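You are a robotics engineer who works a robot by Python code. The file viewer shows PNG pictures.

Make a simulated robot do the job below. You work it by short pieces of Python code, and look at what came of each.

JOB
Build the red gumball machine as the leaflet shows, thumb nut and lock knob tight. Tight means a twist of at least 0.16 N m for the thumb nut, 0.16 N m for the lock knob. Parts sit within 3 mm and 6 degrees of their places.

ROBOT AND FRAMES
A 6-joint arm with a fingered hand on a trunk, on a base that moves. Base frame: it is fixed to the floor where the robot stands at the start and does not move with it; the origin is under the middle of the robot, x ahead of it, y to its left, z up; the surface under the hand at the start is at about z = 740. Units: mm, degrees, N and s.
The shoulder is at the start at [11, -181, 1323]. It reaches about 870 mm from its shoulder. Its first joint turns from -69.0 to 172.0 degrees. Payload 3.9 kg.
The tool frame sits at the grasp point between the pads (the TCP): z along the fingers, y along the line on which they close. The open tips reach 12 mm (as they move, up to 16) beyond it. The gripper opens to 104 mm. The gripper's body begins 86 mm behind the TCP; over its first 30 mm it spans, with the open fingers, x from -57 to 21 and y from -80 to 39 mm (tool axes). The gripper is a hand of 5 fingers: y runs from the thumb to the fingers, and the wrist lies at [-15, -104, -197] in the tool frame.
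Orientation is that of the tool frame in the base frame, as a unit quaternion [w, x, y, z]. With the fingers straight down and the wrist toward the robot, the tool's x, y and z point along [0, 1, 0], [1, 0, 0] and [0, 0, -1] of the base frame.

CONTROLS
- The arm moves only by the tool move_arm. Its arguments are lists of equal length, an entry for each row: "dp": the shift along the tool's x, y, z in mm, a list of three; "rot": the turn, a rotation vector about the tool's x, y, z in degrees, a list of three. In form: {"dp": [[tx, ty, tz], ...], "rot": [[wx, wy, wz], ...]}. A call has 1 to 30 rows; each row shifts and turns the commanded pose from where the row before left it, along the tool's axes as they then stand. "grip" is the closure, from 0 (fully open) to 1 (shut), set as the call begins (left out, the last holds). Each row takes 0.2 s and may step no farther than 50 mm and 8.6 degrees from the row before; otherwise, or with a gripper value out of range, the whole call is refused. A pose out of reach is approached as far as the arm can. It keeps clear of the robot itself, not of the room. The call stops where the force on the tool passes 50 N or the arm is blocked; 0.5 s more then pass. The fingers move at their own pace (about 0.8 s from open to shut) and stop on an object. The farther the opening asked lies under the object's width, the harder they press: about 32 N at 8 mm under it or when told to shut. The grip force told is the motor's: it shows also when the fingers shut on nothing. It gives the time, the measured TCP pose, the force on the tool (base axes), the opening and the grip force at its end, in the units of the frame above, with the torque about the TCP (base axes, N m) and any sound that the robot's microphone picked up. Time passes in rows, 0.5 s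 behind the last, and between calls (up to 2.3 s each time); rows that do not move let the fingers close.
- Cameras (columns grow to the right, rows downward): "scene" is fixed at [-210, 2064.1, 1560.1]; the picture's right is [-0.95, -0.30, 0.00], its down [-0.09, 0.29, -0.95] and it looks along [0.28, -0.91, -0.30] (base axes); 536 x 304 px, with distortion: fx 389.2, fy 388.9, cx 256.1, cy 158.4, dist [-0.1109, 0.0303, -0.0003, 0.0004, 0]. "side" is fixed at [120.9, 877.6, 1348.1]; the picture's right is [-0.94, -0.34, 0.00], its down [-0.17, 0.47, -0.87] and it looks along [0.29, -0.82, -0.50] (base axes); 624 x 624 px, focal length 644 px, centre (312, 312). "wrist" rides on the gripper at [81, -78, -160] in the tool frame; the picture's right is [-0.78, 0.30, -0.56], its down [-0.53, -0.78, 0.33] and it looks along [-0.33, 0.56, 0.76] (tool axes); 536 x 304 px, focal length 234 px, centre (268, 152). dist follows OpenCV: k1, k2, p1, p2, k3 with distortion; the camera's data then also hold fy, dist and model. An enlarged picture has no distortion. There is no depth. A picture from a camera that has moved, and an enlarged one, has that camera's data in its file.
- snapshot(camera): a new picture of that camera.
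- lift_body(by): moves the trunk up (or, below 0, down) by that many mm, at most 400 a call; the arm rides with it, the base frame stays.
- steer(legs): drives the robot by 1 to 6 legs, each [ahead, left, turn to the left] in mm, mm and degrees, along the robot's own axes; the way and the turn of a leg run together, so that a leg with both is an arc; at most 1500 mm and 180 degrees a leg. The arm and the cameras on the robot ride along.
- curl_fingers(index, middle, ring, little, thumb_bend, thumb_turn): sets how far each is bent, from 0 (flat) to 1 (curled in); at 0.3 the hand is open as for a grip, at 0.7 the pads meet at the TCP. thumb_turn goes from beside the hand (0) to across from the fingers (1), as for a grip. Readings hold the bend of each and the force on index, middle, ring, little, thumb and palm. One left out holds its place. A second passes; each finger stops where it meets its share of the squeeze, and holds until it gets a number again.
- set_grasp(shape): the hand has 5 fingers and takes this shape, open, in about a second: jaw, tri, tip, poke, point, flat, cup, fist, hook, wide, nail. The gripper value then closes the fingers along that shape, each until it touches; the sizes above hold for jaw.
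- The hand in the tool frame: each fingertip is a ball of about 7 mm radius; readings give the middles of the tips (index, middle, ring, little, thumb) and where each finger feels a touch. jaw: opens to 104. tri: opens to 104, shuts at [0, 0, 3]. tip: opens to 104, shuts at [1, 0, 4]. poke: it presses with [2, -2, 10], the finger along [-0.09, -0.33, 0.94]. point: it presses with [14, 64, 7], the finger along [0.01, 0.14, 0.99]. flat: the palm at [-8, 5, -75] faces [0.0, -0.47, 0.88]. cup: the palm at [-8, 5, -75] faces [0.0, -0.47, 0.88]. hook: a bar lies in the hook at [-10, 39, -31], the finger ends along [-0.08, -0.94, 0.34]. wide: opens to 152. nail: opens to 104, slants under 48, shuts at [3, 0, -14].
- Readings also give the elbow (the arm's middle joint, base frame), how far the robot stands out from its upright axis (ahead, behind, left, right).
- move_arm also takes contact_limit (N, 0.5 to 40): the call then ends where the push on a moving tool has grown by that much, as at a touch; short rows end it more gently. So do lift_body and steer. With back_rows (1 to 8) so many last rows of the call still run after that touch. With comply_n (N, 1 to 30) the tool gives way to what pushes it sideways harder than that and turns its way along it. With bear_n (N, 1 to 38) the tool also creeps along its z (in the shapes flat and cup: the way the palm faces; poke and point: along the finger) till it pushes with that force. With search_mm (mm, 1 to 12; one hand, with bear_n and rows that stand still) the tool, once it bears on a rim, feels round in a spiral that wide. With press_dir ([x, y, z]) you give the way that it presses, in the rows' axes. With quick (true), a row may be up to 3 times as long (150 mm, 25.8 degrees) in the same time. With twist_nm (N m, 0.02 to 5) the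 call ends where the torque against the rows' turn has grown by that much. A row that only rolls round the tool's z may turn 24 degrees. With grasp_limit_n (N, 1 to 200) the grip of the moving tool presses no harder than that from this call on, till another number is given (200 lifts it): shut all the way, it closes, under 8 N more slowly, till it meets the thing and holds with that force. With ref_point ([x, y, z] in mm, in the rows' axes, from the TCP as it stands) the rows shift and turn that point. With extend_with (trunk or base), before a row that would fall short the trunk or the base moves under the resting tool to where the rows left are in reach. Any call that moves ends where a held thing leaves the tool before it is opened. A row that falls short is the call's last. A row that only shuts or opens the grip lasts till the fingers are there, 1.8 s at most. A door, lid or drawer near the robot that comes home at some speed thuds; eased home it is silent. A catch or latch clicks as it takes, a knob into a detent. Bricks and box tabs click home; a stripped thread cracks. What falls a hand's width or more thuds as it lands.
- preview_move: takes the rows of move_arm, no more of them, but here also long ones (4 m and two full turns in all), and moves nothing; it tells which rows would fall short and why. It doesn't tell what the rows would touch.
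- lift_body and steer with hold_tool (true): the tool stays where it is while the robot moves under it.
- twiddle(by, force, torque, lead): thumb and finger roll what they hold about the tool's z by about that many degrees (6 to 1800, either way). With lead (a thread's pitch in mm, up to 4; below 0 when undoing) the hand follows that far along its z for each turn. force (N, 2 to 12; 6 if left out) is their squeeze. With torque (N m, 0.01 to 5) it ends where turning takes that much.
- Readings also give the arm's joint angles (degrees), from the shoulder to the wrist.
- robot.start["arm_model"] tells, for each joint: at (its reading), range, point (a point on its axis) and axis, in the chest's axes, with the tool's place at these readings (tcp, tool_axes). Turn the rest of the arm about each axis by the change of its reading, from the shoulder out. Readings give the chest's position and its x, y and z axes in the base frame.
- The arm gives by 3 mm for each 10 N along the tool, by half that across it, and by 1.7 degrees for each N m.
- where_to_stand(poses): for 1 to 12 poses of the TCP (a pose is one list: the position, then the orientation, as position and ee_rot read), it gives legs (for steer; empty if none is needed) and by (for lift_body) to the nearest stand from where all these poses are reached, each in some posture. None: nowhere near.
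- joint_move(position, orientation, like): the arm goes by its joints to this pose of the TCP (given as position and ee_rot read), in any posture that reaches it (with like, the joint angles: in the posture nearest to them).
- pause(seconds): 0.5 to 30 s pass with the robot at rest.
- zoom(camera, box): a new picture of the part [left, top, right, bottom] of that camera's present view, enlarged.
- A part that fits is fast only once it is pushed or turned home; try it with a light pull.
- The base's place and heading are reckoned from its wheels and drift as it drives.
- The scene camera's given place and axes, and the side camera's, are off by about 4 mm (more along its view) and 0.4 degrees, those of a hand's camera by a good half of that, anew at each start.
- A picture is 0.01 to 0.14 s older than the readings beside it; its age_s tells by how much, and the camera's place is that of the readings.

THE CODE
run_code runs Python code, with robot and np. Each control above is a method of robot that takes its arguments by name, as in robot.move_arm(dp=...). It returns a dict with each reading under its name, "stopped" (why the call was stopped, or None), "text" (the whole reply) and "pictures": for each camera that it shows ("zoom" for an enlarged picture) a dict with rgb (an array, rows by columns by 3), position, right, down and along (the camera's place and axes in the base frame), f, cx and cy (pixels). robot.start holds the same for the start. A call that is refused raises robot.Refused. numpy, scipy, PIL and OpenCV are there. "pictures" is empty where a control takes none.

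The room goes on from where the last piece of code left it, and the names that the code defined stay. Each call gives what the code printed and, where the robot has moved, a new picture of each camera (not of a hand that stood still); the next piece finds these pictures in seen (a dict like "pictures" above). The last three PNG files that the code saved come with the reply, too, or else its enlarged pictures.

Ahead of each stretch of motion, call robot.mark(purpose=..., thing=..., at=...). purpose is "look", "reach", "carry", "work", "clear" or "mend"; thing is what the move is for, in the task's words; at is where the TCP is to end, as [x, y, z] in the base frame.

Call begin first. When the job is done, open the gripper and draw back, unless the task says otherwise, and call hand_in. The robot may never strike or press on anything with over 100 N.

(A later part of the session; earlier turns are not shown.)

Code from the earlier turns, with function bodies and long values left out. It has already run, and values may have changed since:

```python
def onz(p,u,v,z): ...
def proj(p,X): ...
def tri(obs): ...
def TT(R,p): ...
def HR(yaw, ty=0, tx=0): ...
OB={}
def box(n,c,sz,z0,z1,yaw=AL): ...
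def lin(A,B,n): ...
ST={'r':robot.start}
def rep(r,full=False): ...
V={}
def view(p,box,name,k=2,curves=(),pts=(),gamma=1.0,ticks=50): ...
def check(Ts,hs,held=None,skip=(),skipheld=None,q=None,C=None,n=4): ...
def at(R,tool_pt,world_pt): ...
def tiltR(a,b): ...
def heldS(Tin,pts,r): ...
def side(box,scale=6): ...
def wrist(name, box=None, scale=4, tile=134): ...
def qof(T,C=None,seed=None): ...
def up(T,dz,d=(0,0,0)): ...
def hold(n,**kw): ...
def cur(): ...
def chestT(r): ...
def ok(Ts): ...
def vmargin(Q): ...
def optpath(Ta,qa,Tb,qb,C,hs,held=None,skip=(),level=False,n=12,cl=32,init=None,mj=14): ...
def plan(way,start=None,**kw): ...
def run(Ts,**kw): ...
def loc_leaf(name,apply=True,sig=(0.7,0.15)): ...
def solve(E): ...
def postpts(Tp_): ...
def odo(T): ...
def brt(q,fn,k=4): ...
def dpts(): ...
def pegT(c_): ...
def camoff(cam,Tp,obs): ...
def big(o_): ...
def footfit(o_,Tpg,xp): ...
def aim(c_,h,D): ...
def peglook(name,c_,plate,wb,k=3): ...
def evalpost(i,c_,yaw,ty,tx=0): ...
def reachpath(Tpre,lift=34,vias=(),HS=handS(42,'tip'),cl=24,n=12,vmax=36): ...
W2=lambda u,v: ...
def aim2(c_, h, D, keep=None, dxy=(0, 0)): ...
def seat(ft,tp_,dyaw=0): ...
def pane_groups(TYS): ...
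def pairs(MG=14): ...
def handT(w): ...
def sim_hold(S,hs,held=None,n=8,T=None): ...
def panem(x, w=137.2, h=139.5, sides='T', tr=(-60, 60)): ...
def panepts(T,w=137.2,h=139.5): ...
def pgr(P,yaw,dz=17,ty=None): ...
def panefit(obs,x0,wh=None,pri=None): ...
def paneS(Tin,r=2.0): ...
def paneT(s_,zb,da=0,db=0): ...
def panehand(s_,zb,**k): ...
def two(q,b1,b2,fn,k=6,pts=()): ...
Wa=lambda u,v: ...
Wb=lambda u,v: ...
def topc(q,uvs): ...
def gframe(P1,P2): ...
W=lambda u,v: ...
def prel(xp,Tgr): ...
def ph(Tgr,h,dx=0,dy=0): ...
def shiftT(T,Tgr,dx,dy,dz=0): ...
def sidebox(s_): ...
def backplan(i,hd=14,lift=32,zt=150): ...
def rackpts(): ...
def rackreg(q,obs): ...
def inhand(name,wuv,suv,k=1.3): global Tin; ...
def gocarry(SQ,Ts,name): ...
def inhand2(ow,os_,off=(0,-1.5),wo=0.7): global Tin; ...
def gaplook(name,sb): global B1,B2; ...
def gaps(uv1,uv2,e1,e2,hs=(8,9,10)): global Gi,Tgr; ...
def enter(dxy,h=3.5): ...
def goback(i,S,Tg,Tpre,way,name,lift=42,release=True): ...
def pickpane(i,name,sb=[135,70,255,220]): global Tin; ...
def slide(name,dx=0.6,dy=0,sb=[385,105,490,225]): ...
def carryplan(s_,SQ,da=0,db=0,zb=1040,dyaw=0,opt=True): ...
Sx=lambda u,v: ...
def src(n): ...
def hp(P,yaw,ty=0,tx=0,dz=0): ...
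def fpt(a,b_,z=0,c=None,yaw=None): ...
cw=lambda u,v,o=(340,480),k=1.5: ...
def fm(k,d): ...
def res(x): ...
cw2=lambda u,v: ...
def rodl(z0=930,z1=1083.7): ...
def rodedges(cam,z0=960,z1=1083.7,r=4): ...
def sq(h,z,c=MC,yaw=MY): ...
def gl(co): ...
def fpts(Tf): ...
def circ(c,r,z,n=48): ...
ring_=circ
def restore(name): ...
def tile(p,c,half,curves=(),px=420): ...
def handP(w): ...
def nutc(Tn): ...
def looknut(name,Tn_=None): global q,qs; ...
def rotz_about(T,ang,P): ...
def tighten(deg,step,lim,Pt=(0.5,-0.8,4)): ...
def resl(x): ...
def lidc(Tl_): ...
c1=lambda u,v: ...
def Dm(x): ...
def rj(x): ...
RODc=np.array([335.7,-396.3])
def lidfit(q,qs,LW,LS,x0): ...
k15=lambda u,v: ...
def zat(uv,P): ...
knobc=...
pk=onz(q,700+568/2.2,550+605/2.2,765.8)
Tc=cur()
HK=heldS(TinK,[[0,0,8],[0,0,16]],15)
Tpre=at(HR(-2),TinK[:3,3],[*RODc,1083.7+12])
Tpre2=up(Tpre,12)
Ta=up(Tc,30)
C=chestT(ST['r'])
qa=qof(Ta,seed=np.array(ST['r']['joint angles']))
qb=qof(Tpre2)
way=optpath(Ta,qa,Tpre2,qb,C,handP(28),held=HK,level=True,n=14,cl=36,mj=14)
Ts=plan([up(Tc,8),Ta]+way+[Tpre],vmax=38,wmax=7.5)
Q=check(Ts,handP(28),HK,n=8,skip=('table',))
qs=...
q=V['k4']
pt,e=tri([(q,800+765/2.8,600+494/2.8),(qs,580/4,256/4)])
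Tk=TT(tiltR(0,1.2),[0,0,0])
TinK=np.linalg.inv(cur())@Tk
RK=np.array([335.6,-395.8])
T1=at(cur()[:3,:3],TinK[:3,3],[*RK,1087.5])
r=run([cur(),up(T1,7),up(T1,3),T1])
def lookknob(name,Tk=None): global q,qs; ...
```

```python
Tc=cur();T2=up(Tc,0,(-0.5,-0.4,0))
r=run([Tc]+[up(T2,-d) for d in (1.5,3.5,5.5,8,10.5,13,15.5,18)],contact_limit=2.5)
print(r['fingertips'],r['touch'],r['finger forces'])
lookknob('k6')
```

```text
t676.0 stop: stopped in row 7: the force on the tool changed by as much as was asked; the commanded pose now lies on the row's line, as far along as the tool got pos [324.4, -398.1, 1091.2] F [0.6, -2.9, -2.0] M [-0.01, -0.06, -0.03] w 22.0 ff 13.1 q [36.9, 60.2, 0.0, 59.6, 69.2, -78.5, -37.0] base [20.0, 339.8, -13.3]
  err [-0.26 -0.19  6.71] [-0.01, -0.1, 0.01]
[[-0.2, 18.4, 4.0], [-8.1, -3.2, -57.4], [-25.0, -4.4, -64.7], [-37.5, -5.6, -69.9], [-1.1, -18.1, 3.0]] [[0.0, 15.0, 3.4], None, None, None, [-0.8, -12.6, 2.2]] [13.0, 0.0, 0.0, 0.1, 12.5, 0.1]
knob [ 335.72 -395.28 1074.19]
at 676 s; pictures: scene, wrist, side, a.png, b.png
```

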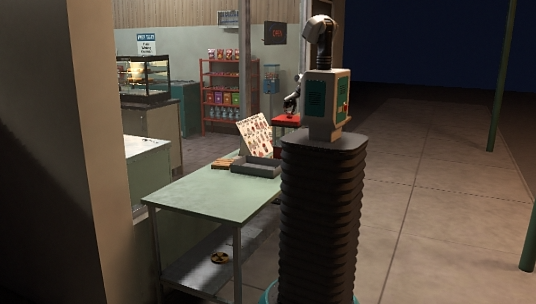

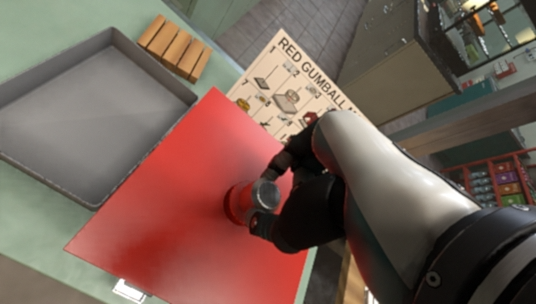

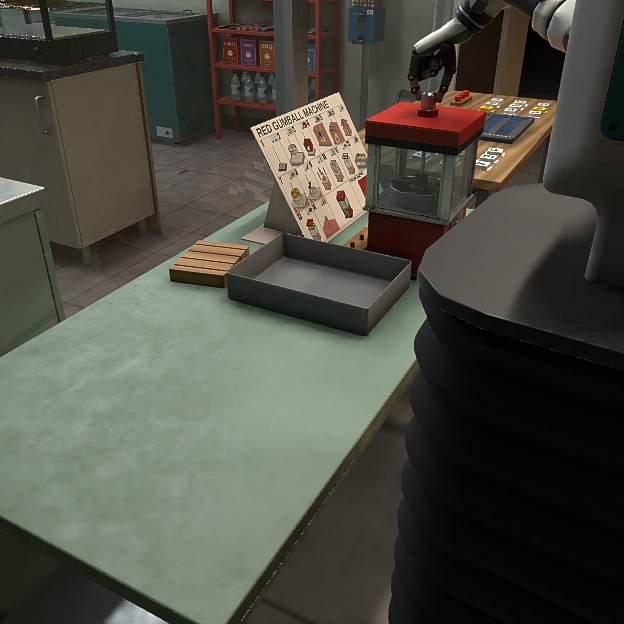

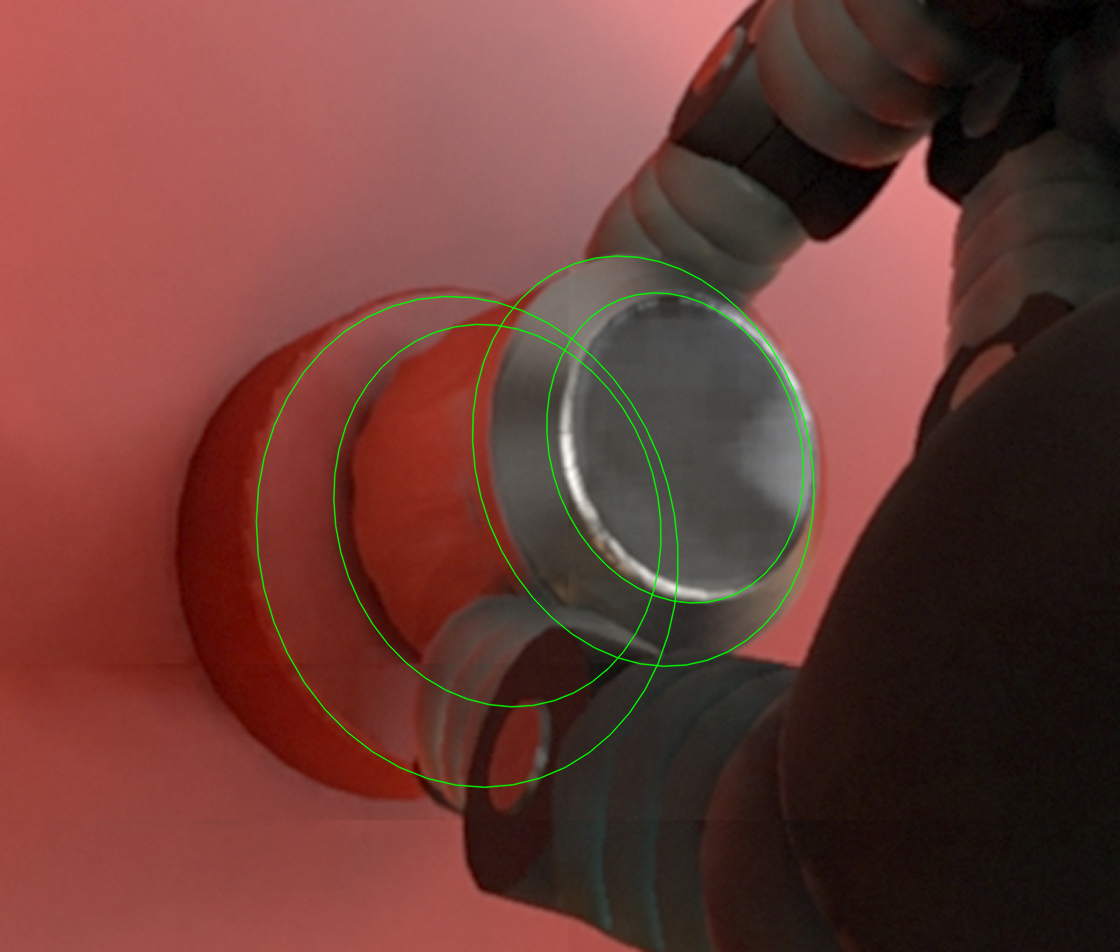

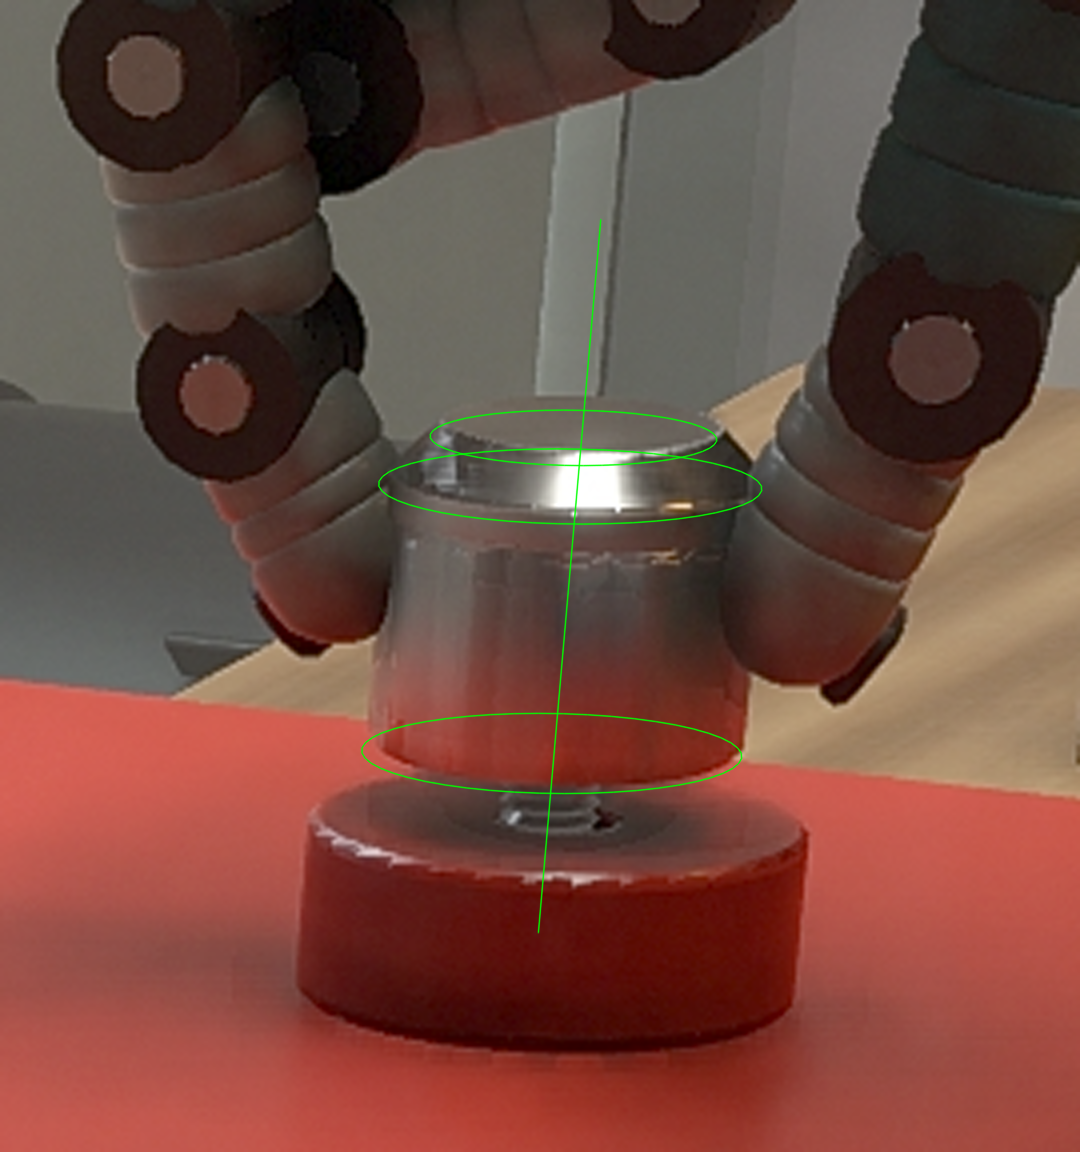

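```python
robot.mark(purpose='work',thing='lock knob',at=odo(up(cur(),-5.7)))
r=rep(robot.twiddle(by=1000,lead=1.25,torque=0.26,force=6),full=True)
lookknob('k7',TT(np.eye(3),[*RK,1075-3.5]))
```

```text
t729.5 stop: None pos [324.7, -395.7, 1089.9] F [1.0, -0.7, 0.7] M [-0.02, -0.01, 0.01] w 27.9 ff 0.1 q [36.7, 60.1, 0.0, 59.5, 69.2, -78.2, -37.2] base [20.0, 339.8, -13.3]
time_s: 729.5
position: [324.7, -395.7, 1089.9]
ee_rot: [0.002, 0.723, 0.691, -0.002]
force: [1.0, -0.7, 0.7]
moment: [-0.02, -0.01, 0.01]
width: 27.9
finger_force: 0.1
shape: tip
bend: [0.58, 0.95, 0.97, 0.99, 0.63, 1.0]
finger forces: [0.0, 0.0, 0.0, 0.0, 0.1, 0.0]
fingertips: [[5.0, 23.5, 4.4], [-7.9, -2.9, -50.5], [-24.6, -4.7, -58.6], [-36.8, -6.9, -64.9], [-6.6, -20.8, 4.1]]
joint angles: [36.7, 60.1, 0.0, 59.5, 69.2, -78.2, -37.2]
elbow: [42.0, -143.0, 1235.2]
trunk travel left (down, up): [-451.0, 6.0]
robot x, y, heading: [20.0, 339.8, -13.3]
stands out: [511.0, 325.0, 290.0, 730.0]
chest position: [-6.5, 344.7, 1349.6]
chest axes: [[0.9729, -0.2313, -0.0006], [0.2313, 0.9729, 0.0022], [0.0001, -0.0023, 1.0]]
stops so far: 1, the hardest at 56 N
fingers rolled: 1001.0
strokes: 27
knob [ 335.6 -395.8 1071.5]
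at 729 s; pictures: scene, wrist, side, a.png, b.png
```

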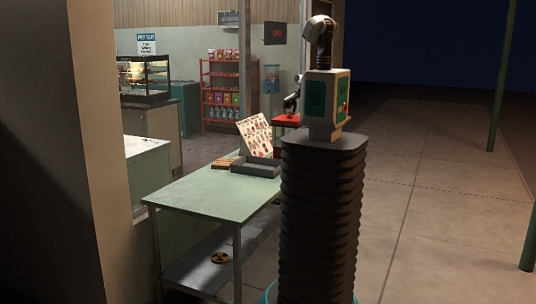

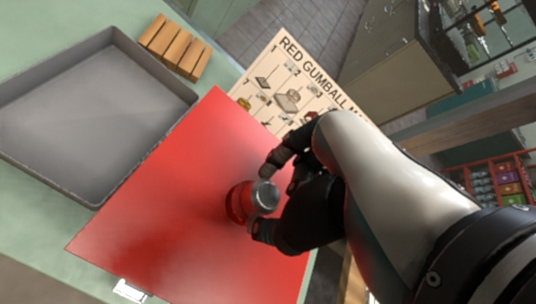

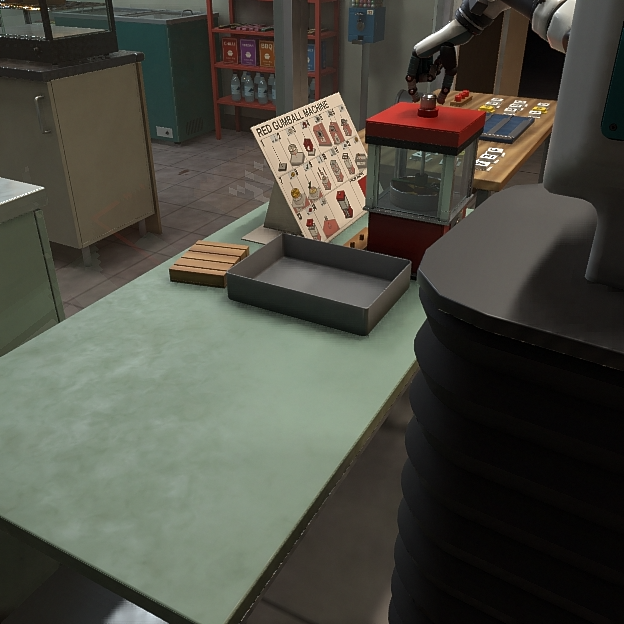

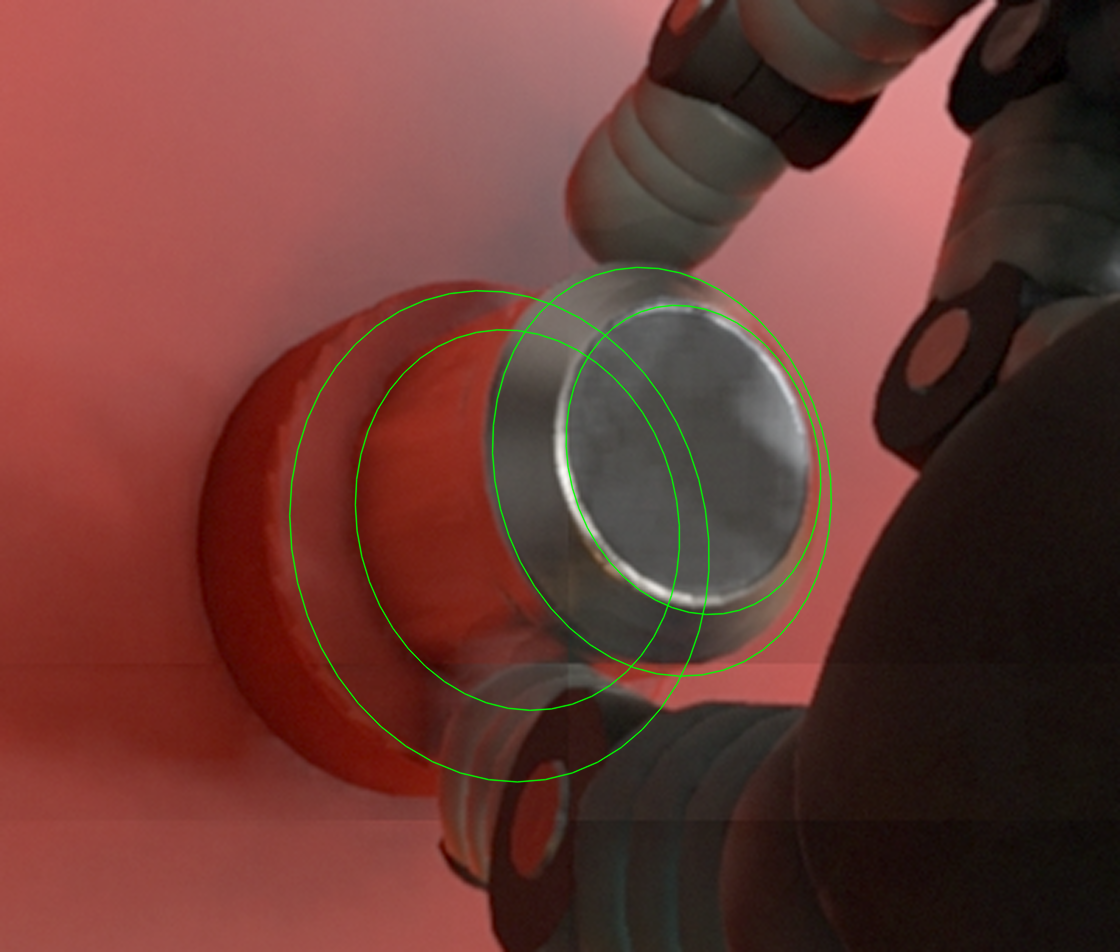

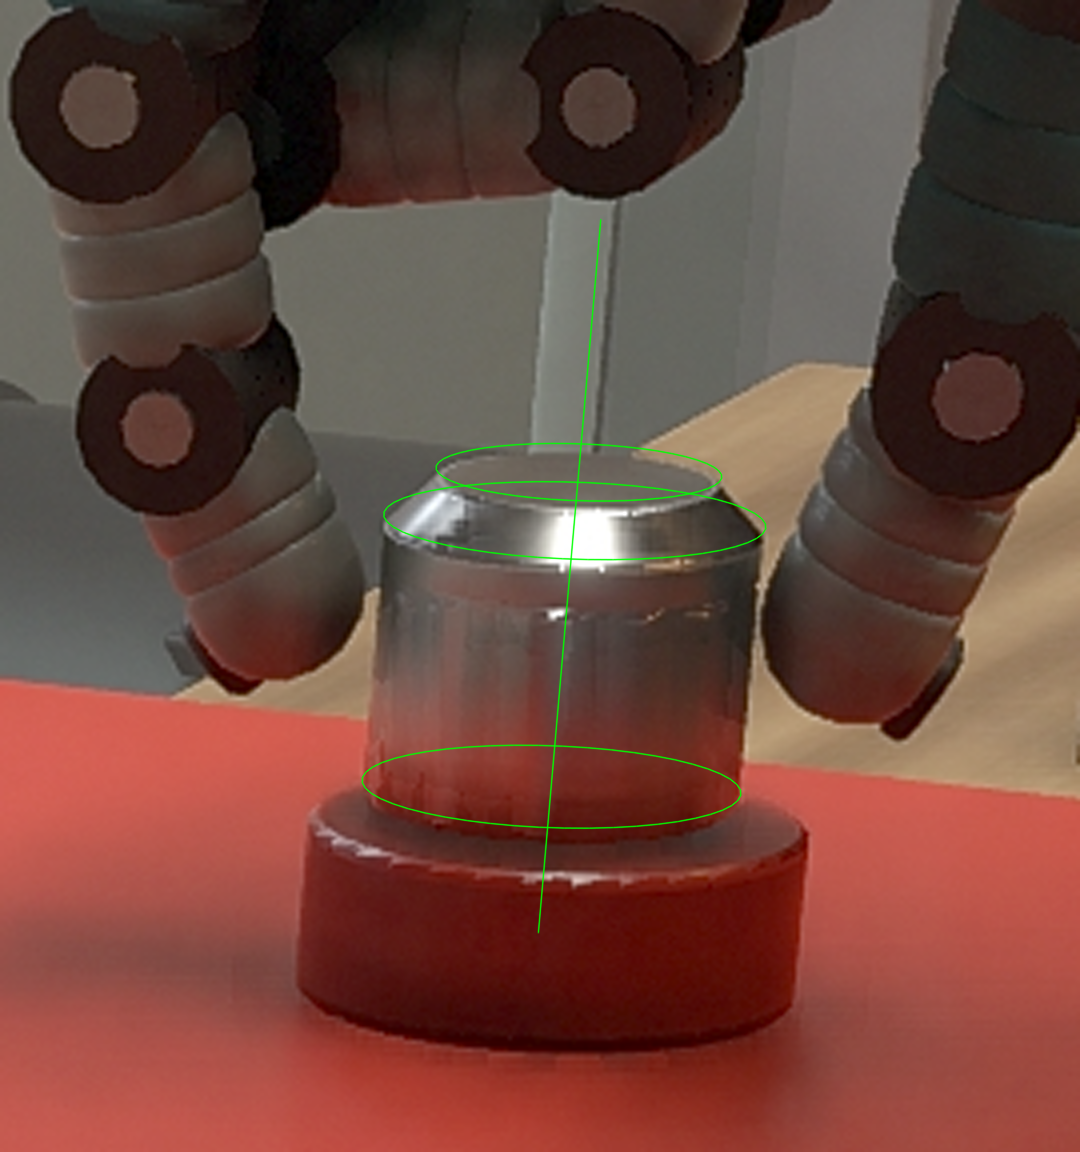

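```python
r=rep(robot.twiddle(by=1000,lead=1.25,torque=0.26,force=6),full=True)
lookknob('k8',TT(np.eye(3),[*RK,1068.8]))
qs=side([345,55,505,175]);V['k8w']=qs;view(qs,[0,0,960,720],'c.png',k=1.5,gamma=0.7)
```

```text
t817.5 stop: the grip shut on nothing pos [305.9, -388.6, 1082.1] F [-7.0, -1.7, -2.1] M [0.02, 0.04, -0.03] w 4.7 ff 32.3 q [50.8, 35.2, 0.0, 47.6, -16.2, -104.1, 85.9] base [20.0, 339.8, -13.3]
time_s: 817.5
position: [305.9, -388.6, 1082.1]
ee_rot: [-0.003, 0.933, -0.36, -0.005]
force: [-7.0, -1.7, -2.1]
mean force: [-7.24, 0.62, -0.18]
moment: [0.02, 0.04, -0.03]
width: 4.7
finger_force: 32.3
shape: tip
bend: [0.73, 0.95, 0.97, 0.98, 0.75, 1.0]
finger forces: [0.1, 0.0, 0.0, 0.0, 0.1, 0.1]
fingertips: [[4.8, 2.0, -0.3], [-8.5, -2.2, -51.2], [-24.4, -7.7, -58.7], [-35.4, -8.2, -65.2], [-5.8, 7.5, -3.6]]
joint angles: [50.8, 35.2, 0.0, 47.6, -16.2, -104.1, 85.9]
elbow: [168.6, -75.2, 1198.3]
trunk travel left (down, up): [-451.0, 6.0]
robot x, y, heading: [20.0, 339.8, -13.3]
stands out: [553.0, 325.0, 290.0, 687.0]
chest position: [-6.9, 344.8, 1349.6]
chest axes: [[0.9729, -0.2313, -0.0003], [0.2313, 0.9729, 0.0022], [-0.0003, -0.0022, 1.0]]
stops so far: 1, the hardest at 56 N
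fingers rolled: 654.0
strokes: 16
stopped: the grip shut on nothing
knob [ 335.6 -395.8 1068.8]
at 818 s; pictures: scene, wrist, side, a.png, b.png, c.png
```

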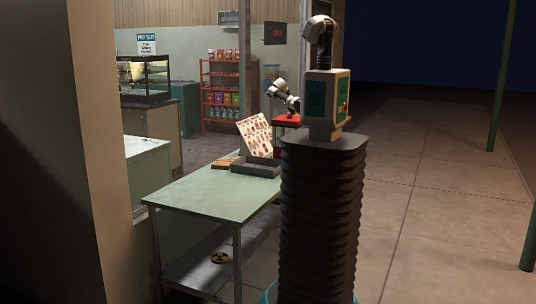

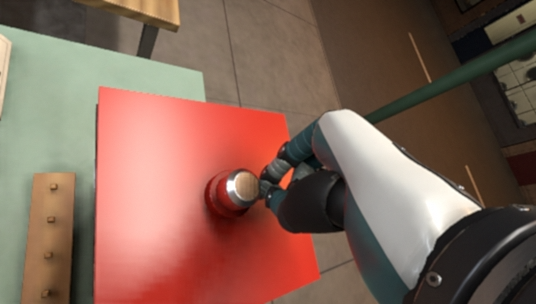

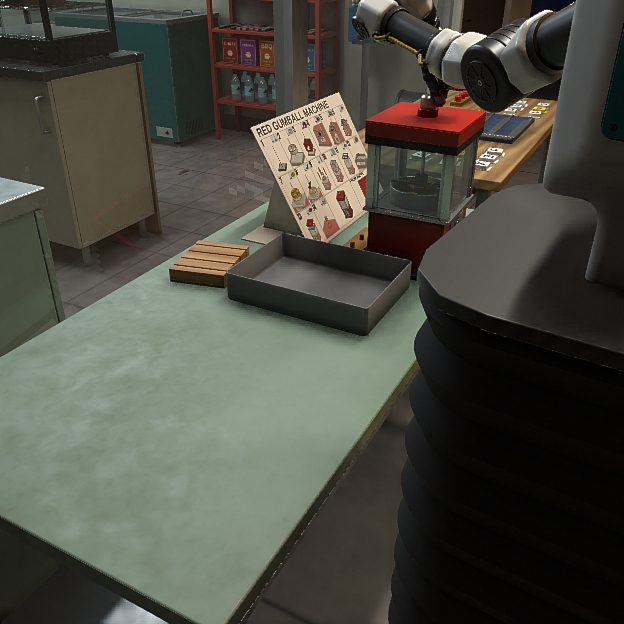

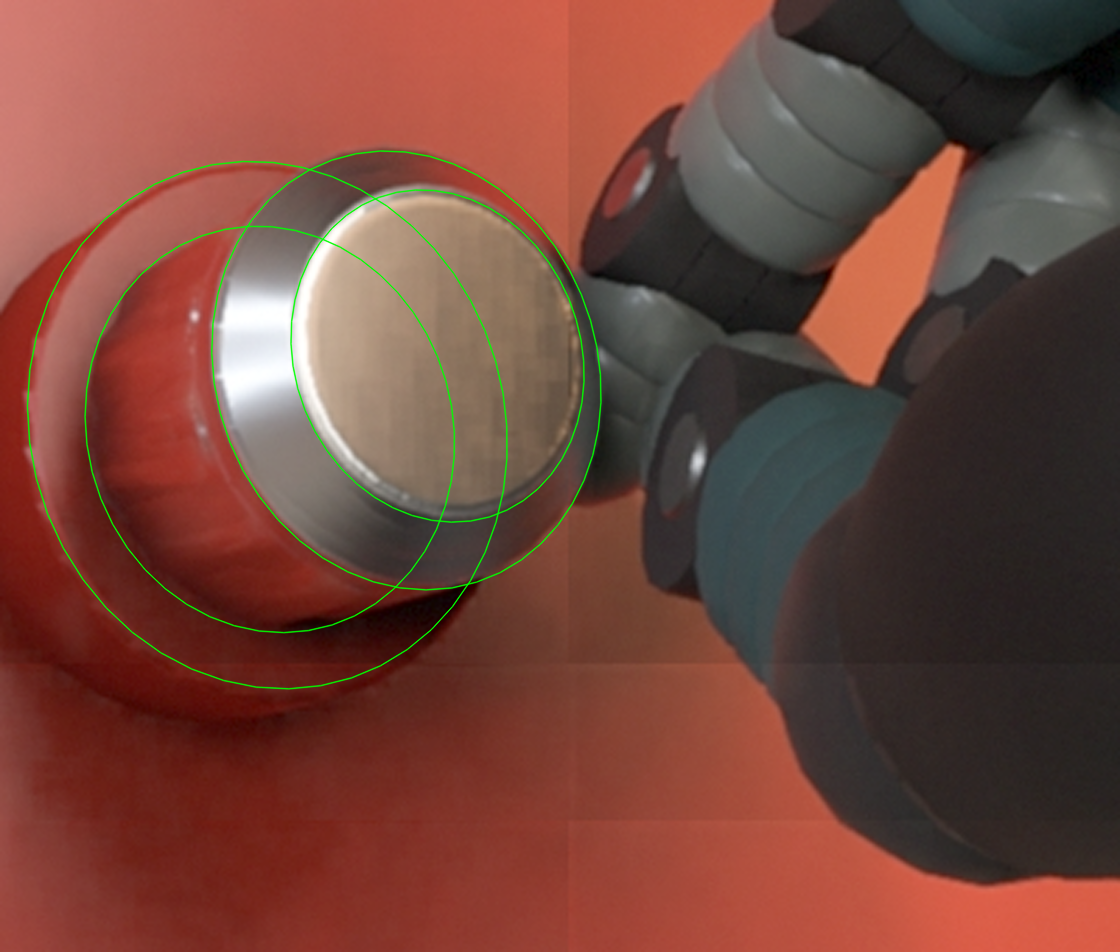

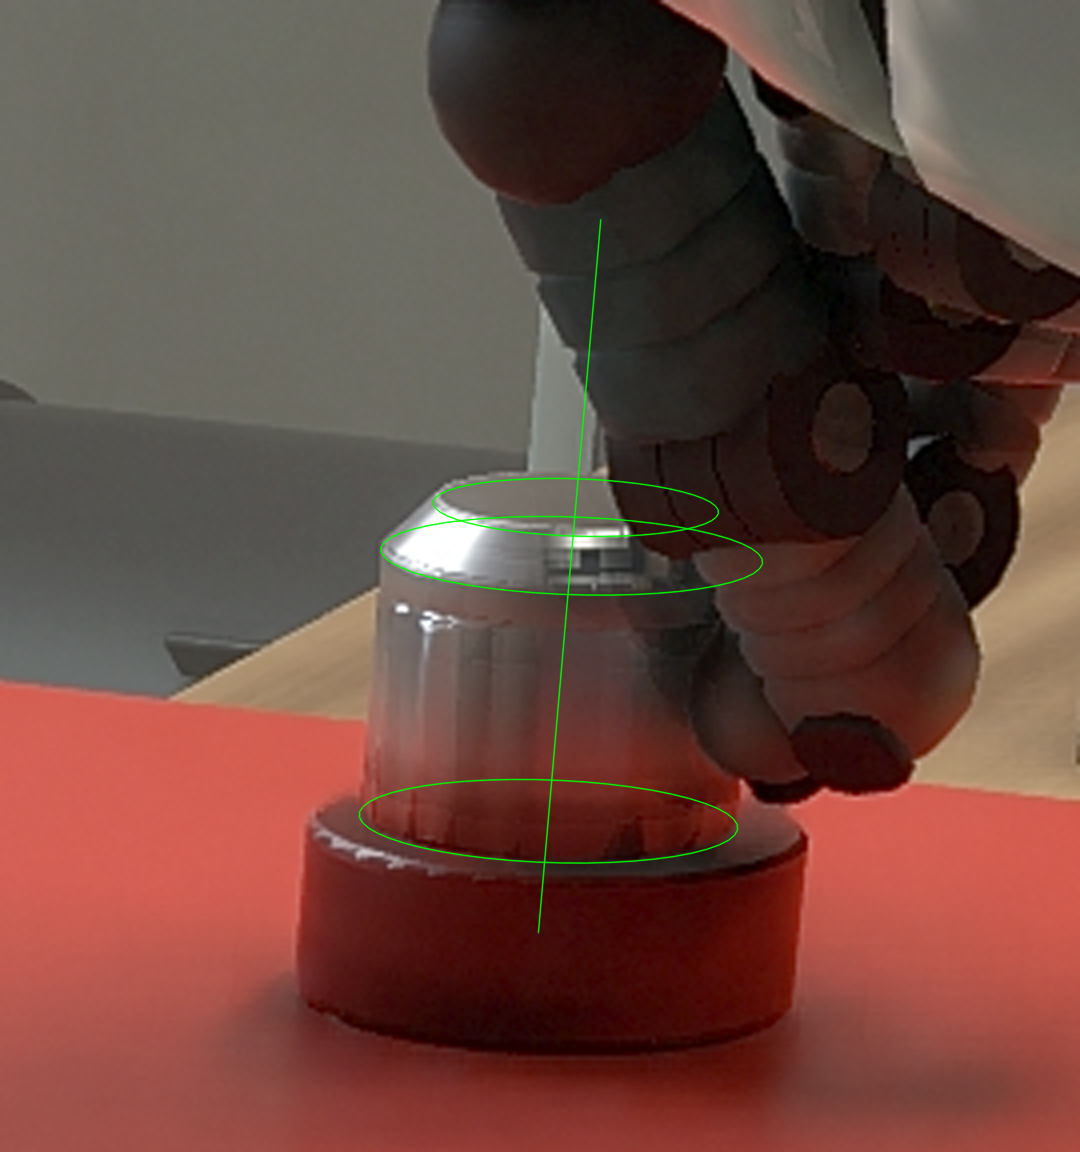

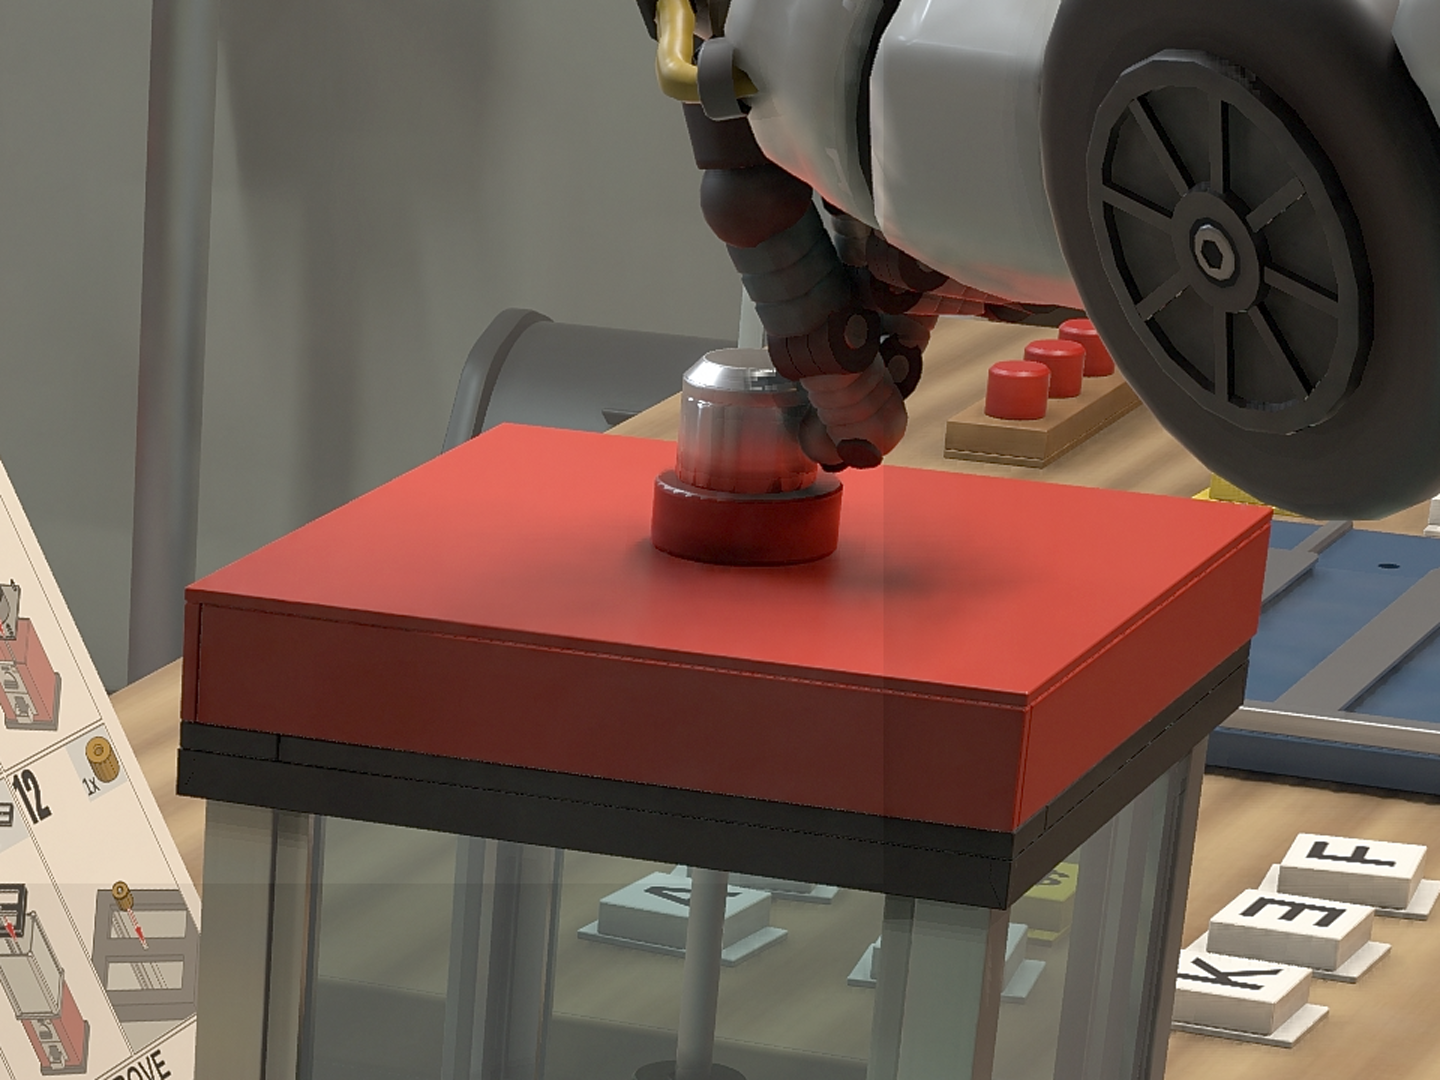

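```python
Tc=cur();PK=np.array([*RK,1083.0]);print(np.linalg.inv(Tc)@np.r_[PK,1],np.degrees(np.arctan2(Tc[1,1],Tc[0,1])))
Tb0=up(Tc@TT(np.eye(3),[-4,0,0]),3)
PIN=[0.2,0.3,3.5]
Ts=[Tc,lin(Tc,Tb0,2)[0],Tb0,Tb0]
Tm=at(HR(-112),PIN,PK);Ts+=lin(Tb0,Tm,4)+[at(HR(yw),PIN,PK) for yw in np.linspace(-104,-56,7)]+[at(HR(-54),PIN,PK)]
box('knobtop',RK,(22,22),1069,1093.5)
Q=check(Ts,handP(52));print(vmargin(Q).round());print([(np.linalg.inv(T)@np.r_[PK,1])[:3].round().tolist() for T in Ts])
if ok(Ts):
    robot.mark(purpose='mend',thing='lock knob',at=odo(Ts[-1]))
    r=run(Ts,grip=0.5,contact_limit=10);print(r['fingertips'],r['finger forces'])
    print(np.linalg.inv(cur())@np.r_[PK,1])
    lookknob('k9',TT(np.eye(3),[*RK,1069.1]))
```

```text
[21.05 -5.3  -1.31  1.  ] -131.7082898721397
rows 15 ikerr 0.0 margin 10 maxstep 7 min|q6| 74 qend [ 22.  58.  79.  36. -74.  32.] [(8.1, 'h:boss', 14), (9.6, 'h:knobtop', 15), (17.4, 'h:lidtop', 0), (19.4, 'h:rod', 14)]
[11. 10. 10. 10. 12. 14. 16. 18. 20. 22. 25. 28. 32. 36. 40. 41.]
[[21.0, -5.0, -1.0], [23.0, -5.0, 0.0], [25.0, -5.0, 2.0], [25.0, -5.0, 2.0], [19.0, -2.0, 2.0], [13.0, -0.0, 3.0], [7.0, 1.0, 3.0], [0.0, 0.0, 4.0], [0.0, 0.0, 4.0], [0.0, 0.0, 4.0], [0.0, 0.0, 4.0], [0.0, 0.0, 4.0], [0.0, 0.0, 4.0], [0.0, 0.0, 4.0], [0.0, 0.0, 4.0], [0.0, 0.0, 4.0]]
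t821.3 stop: None pos [327.6, -397.3, 1085.0] F [-0.5, 0.0, -1.0] M [-0.02, 0.02, 0.01] w 51.3 ff 0.1 q [22.7, 57.1, 0.0, 79.2, 34.8, -74.7, 31.1] base [20.0, 339.8, -13.3]
  err [ 3.43  0.86 -1.38] [0.03, 0.15, 0.22]
[[0.2, 33.4, 4.5], [-9.0, -4.2, -47.7], [-24.8, -6.7, -54.9], [-36.2, -8.0, -62.4], [-0.2, -34.1, 3.3]] [0.1, 0.1, 0.0, 0.0, 0.1, 0.1]
[-3.07 -1.03  2.13  1.  ]
knob [ 335.6 -395.8 1069.1]
at 821 s; pictures: scene, wrist, side, a.png, b.png
```

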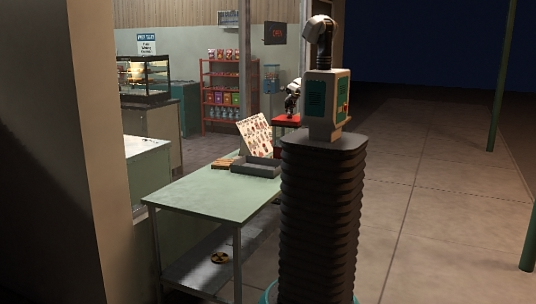

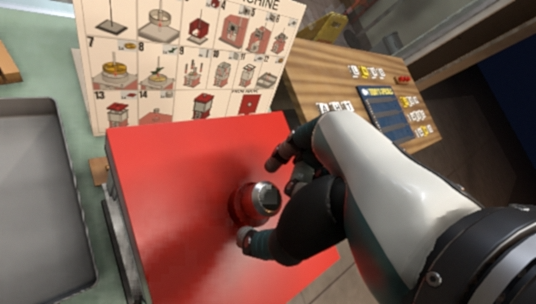

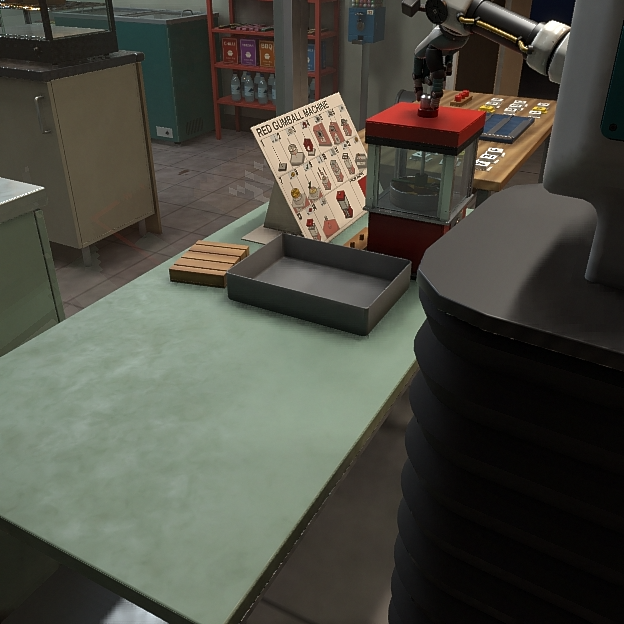

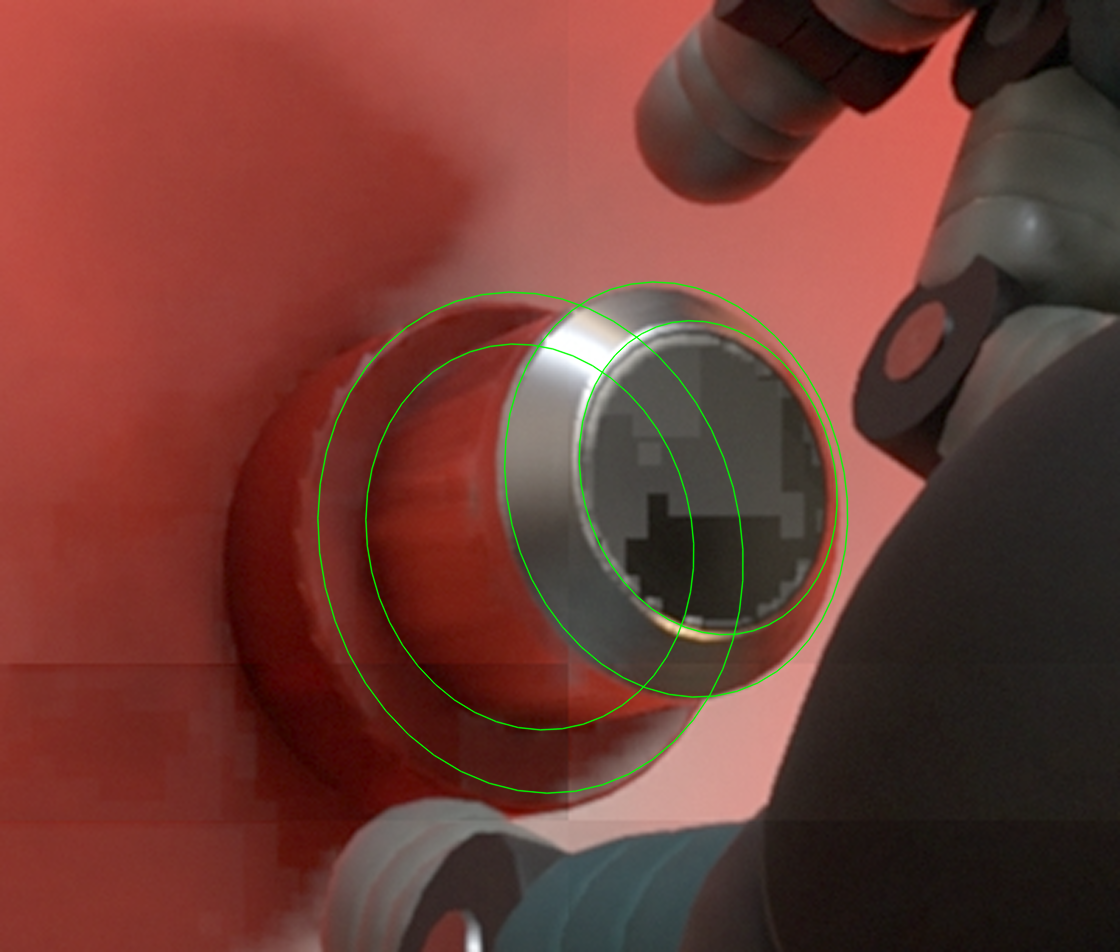

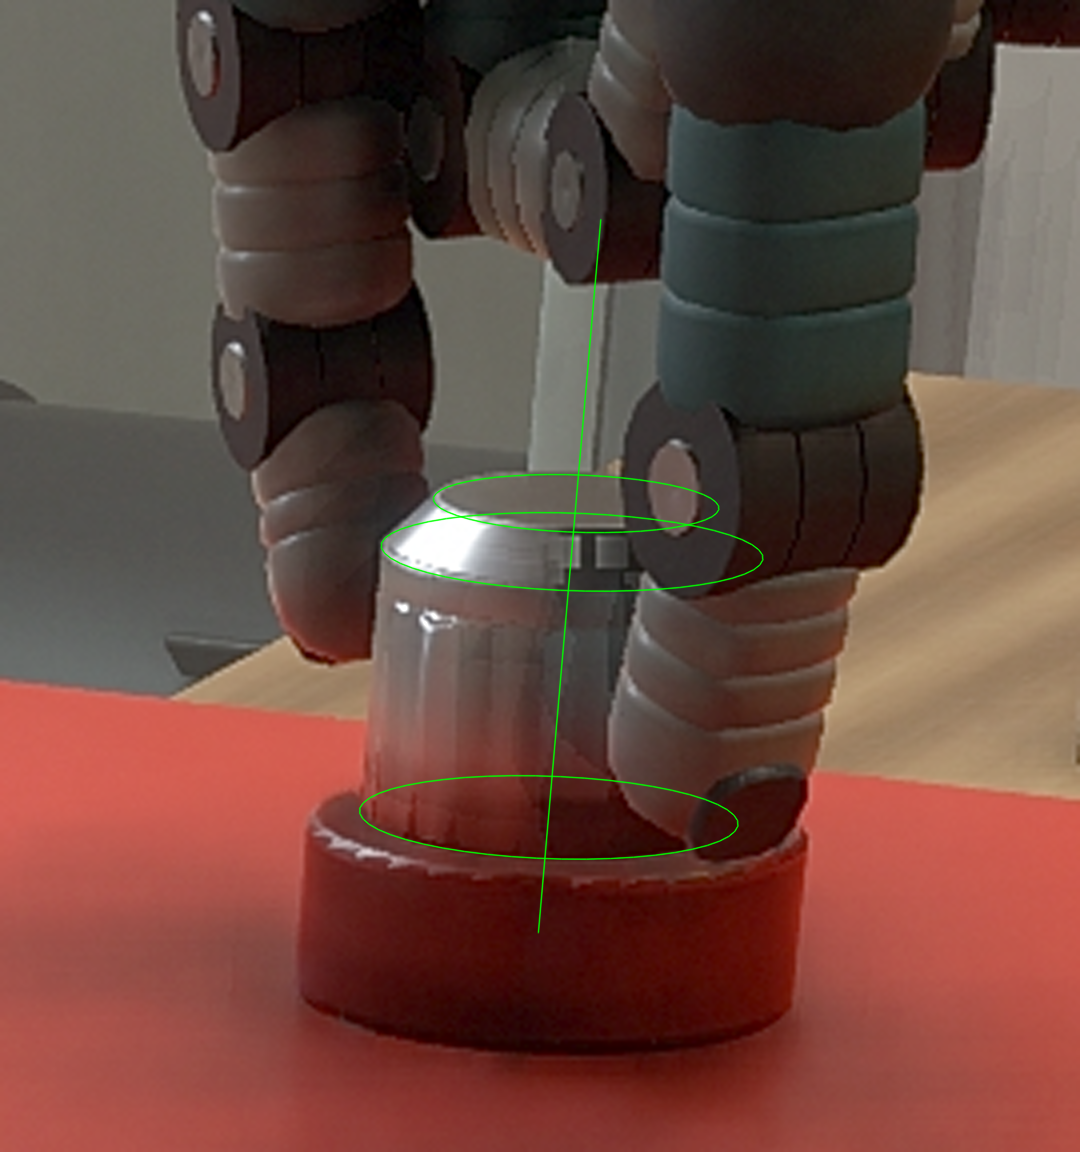

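```python
Tc=cur();Tb=Tc@TT(np.eye(3),[-2.4,-1.3,-0.5])
r=run([Tc,lin(Tc,Tb,2)[0],Tb],grip=0.61)
q=wrist('k10')
pt=onz(q,*proj(q,[*RK,1093.4]),1093.4)
print(np.linalg.inv(cur())@np.r_[PK,1],r['fingertips'])
lookknob('k10',TT(np.eye(3),[*RK,1069.1]))
```

```text
t822.2 stop: None pos [325.3, -396.3, 1085.6] F [0.1, -0.4, -0.3] M [0.01, 0.01, 0.01] w 37.2 ff 0.1 q [21.1, 58.2, 0.0, 80.4, 35.7, -74.4, 32.4] base [20.0, 339.8, -13.3]
  err [ 0.06  1.54 -0.06] [-0.04, -0.09, -0.09]
[-1.63  1.48  2.57  1.  ] [[1.0, 23.9, 4.6], [-9.3, -3.9, -48.4], [-24.8, -6.2, -55.2], [-36.2, -8.0, -62.4], [0.5, -25.1, 3.7]]
knob [ 335.6 -395.8 1069.1]
at 822 s; pictures: scene, wrist, side, a.png, b.png
```

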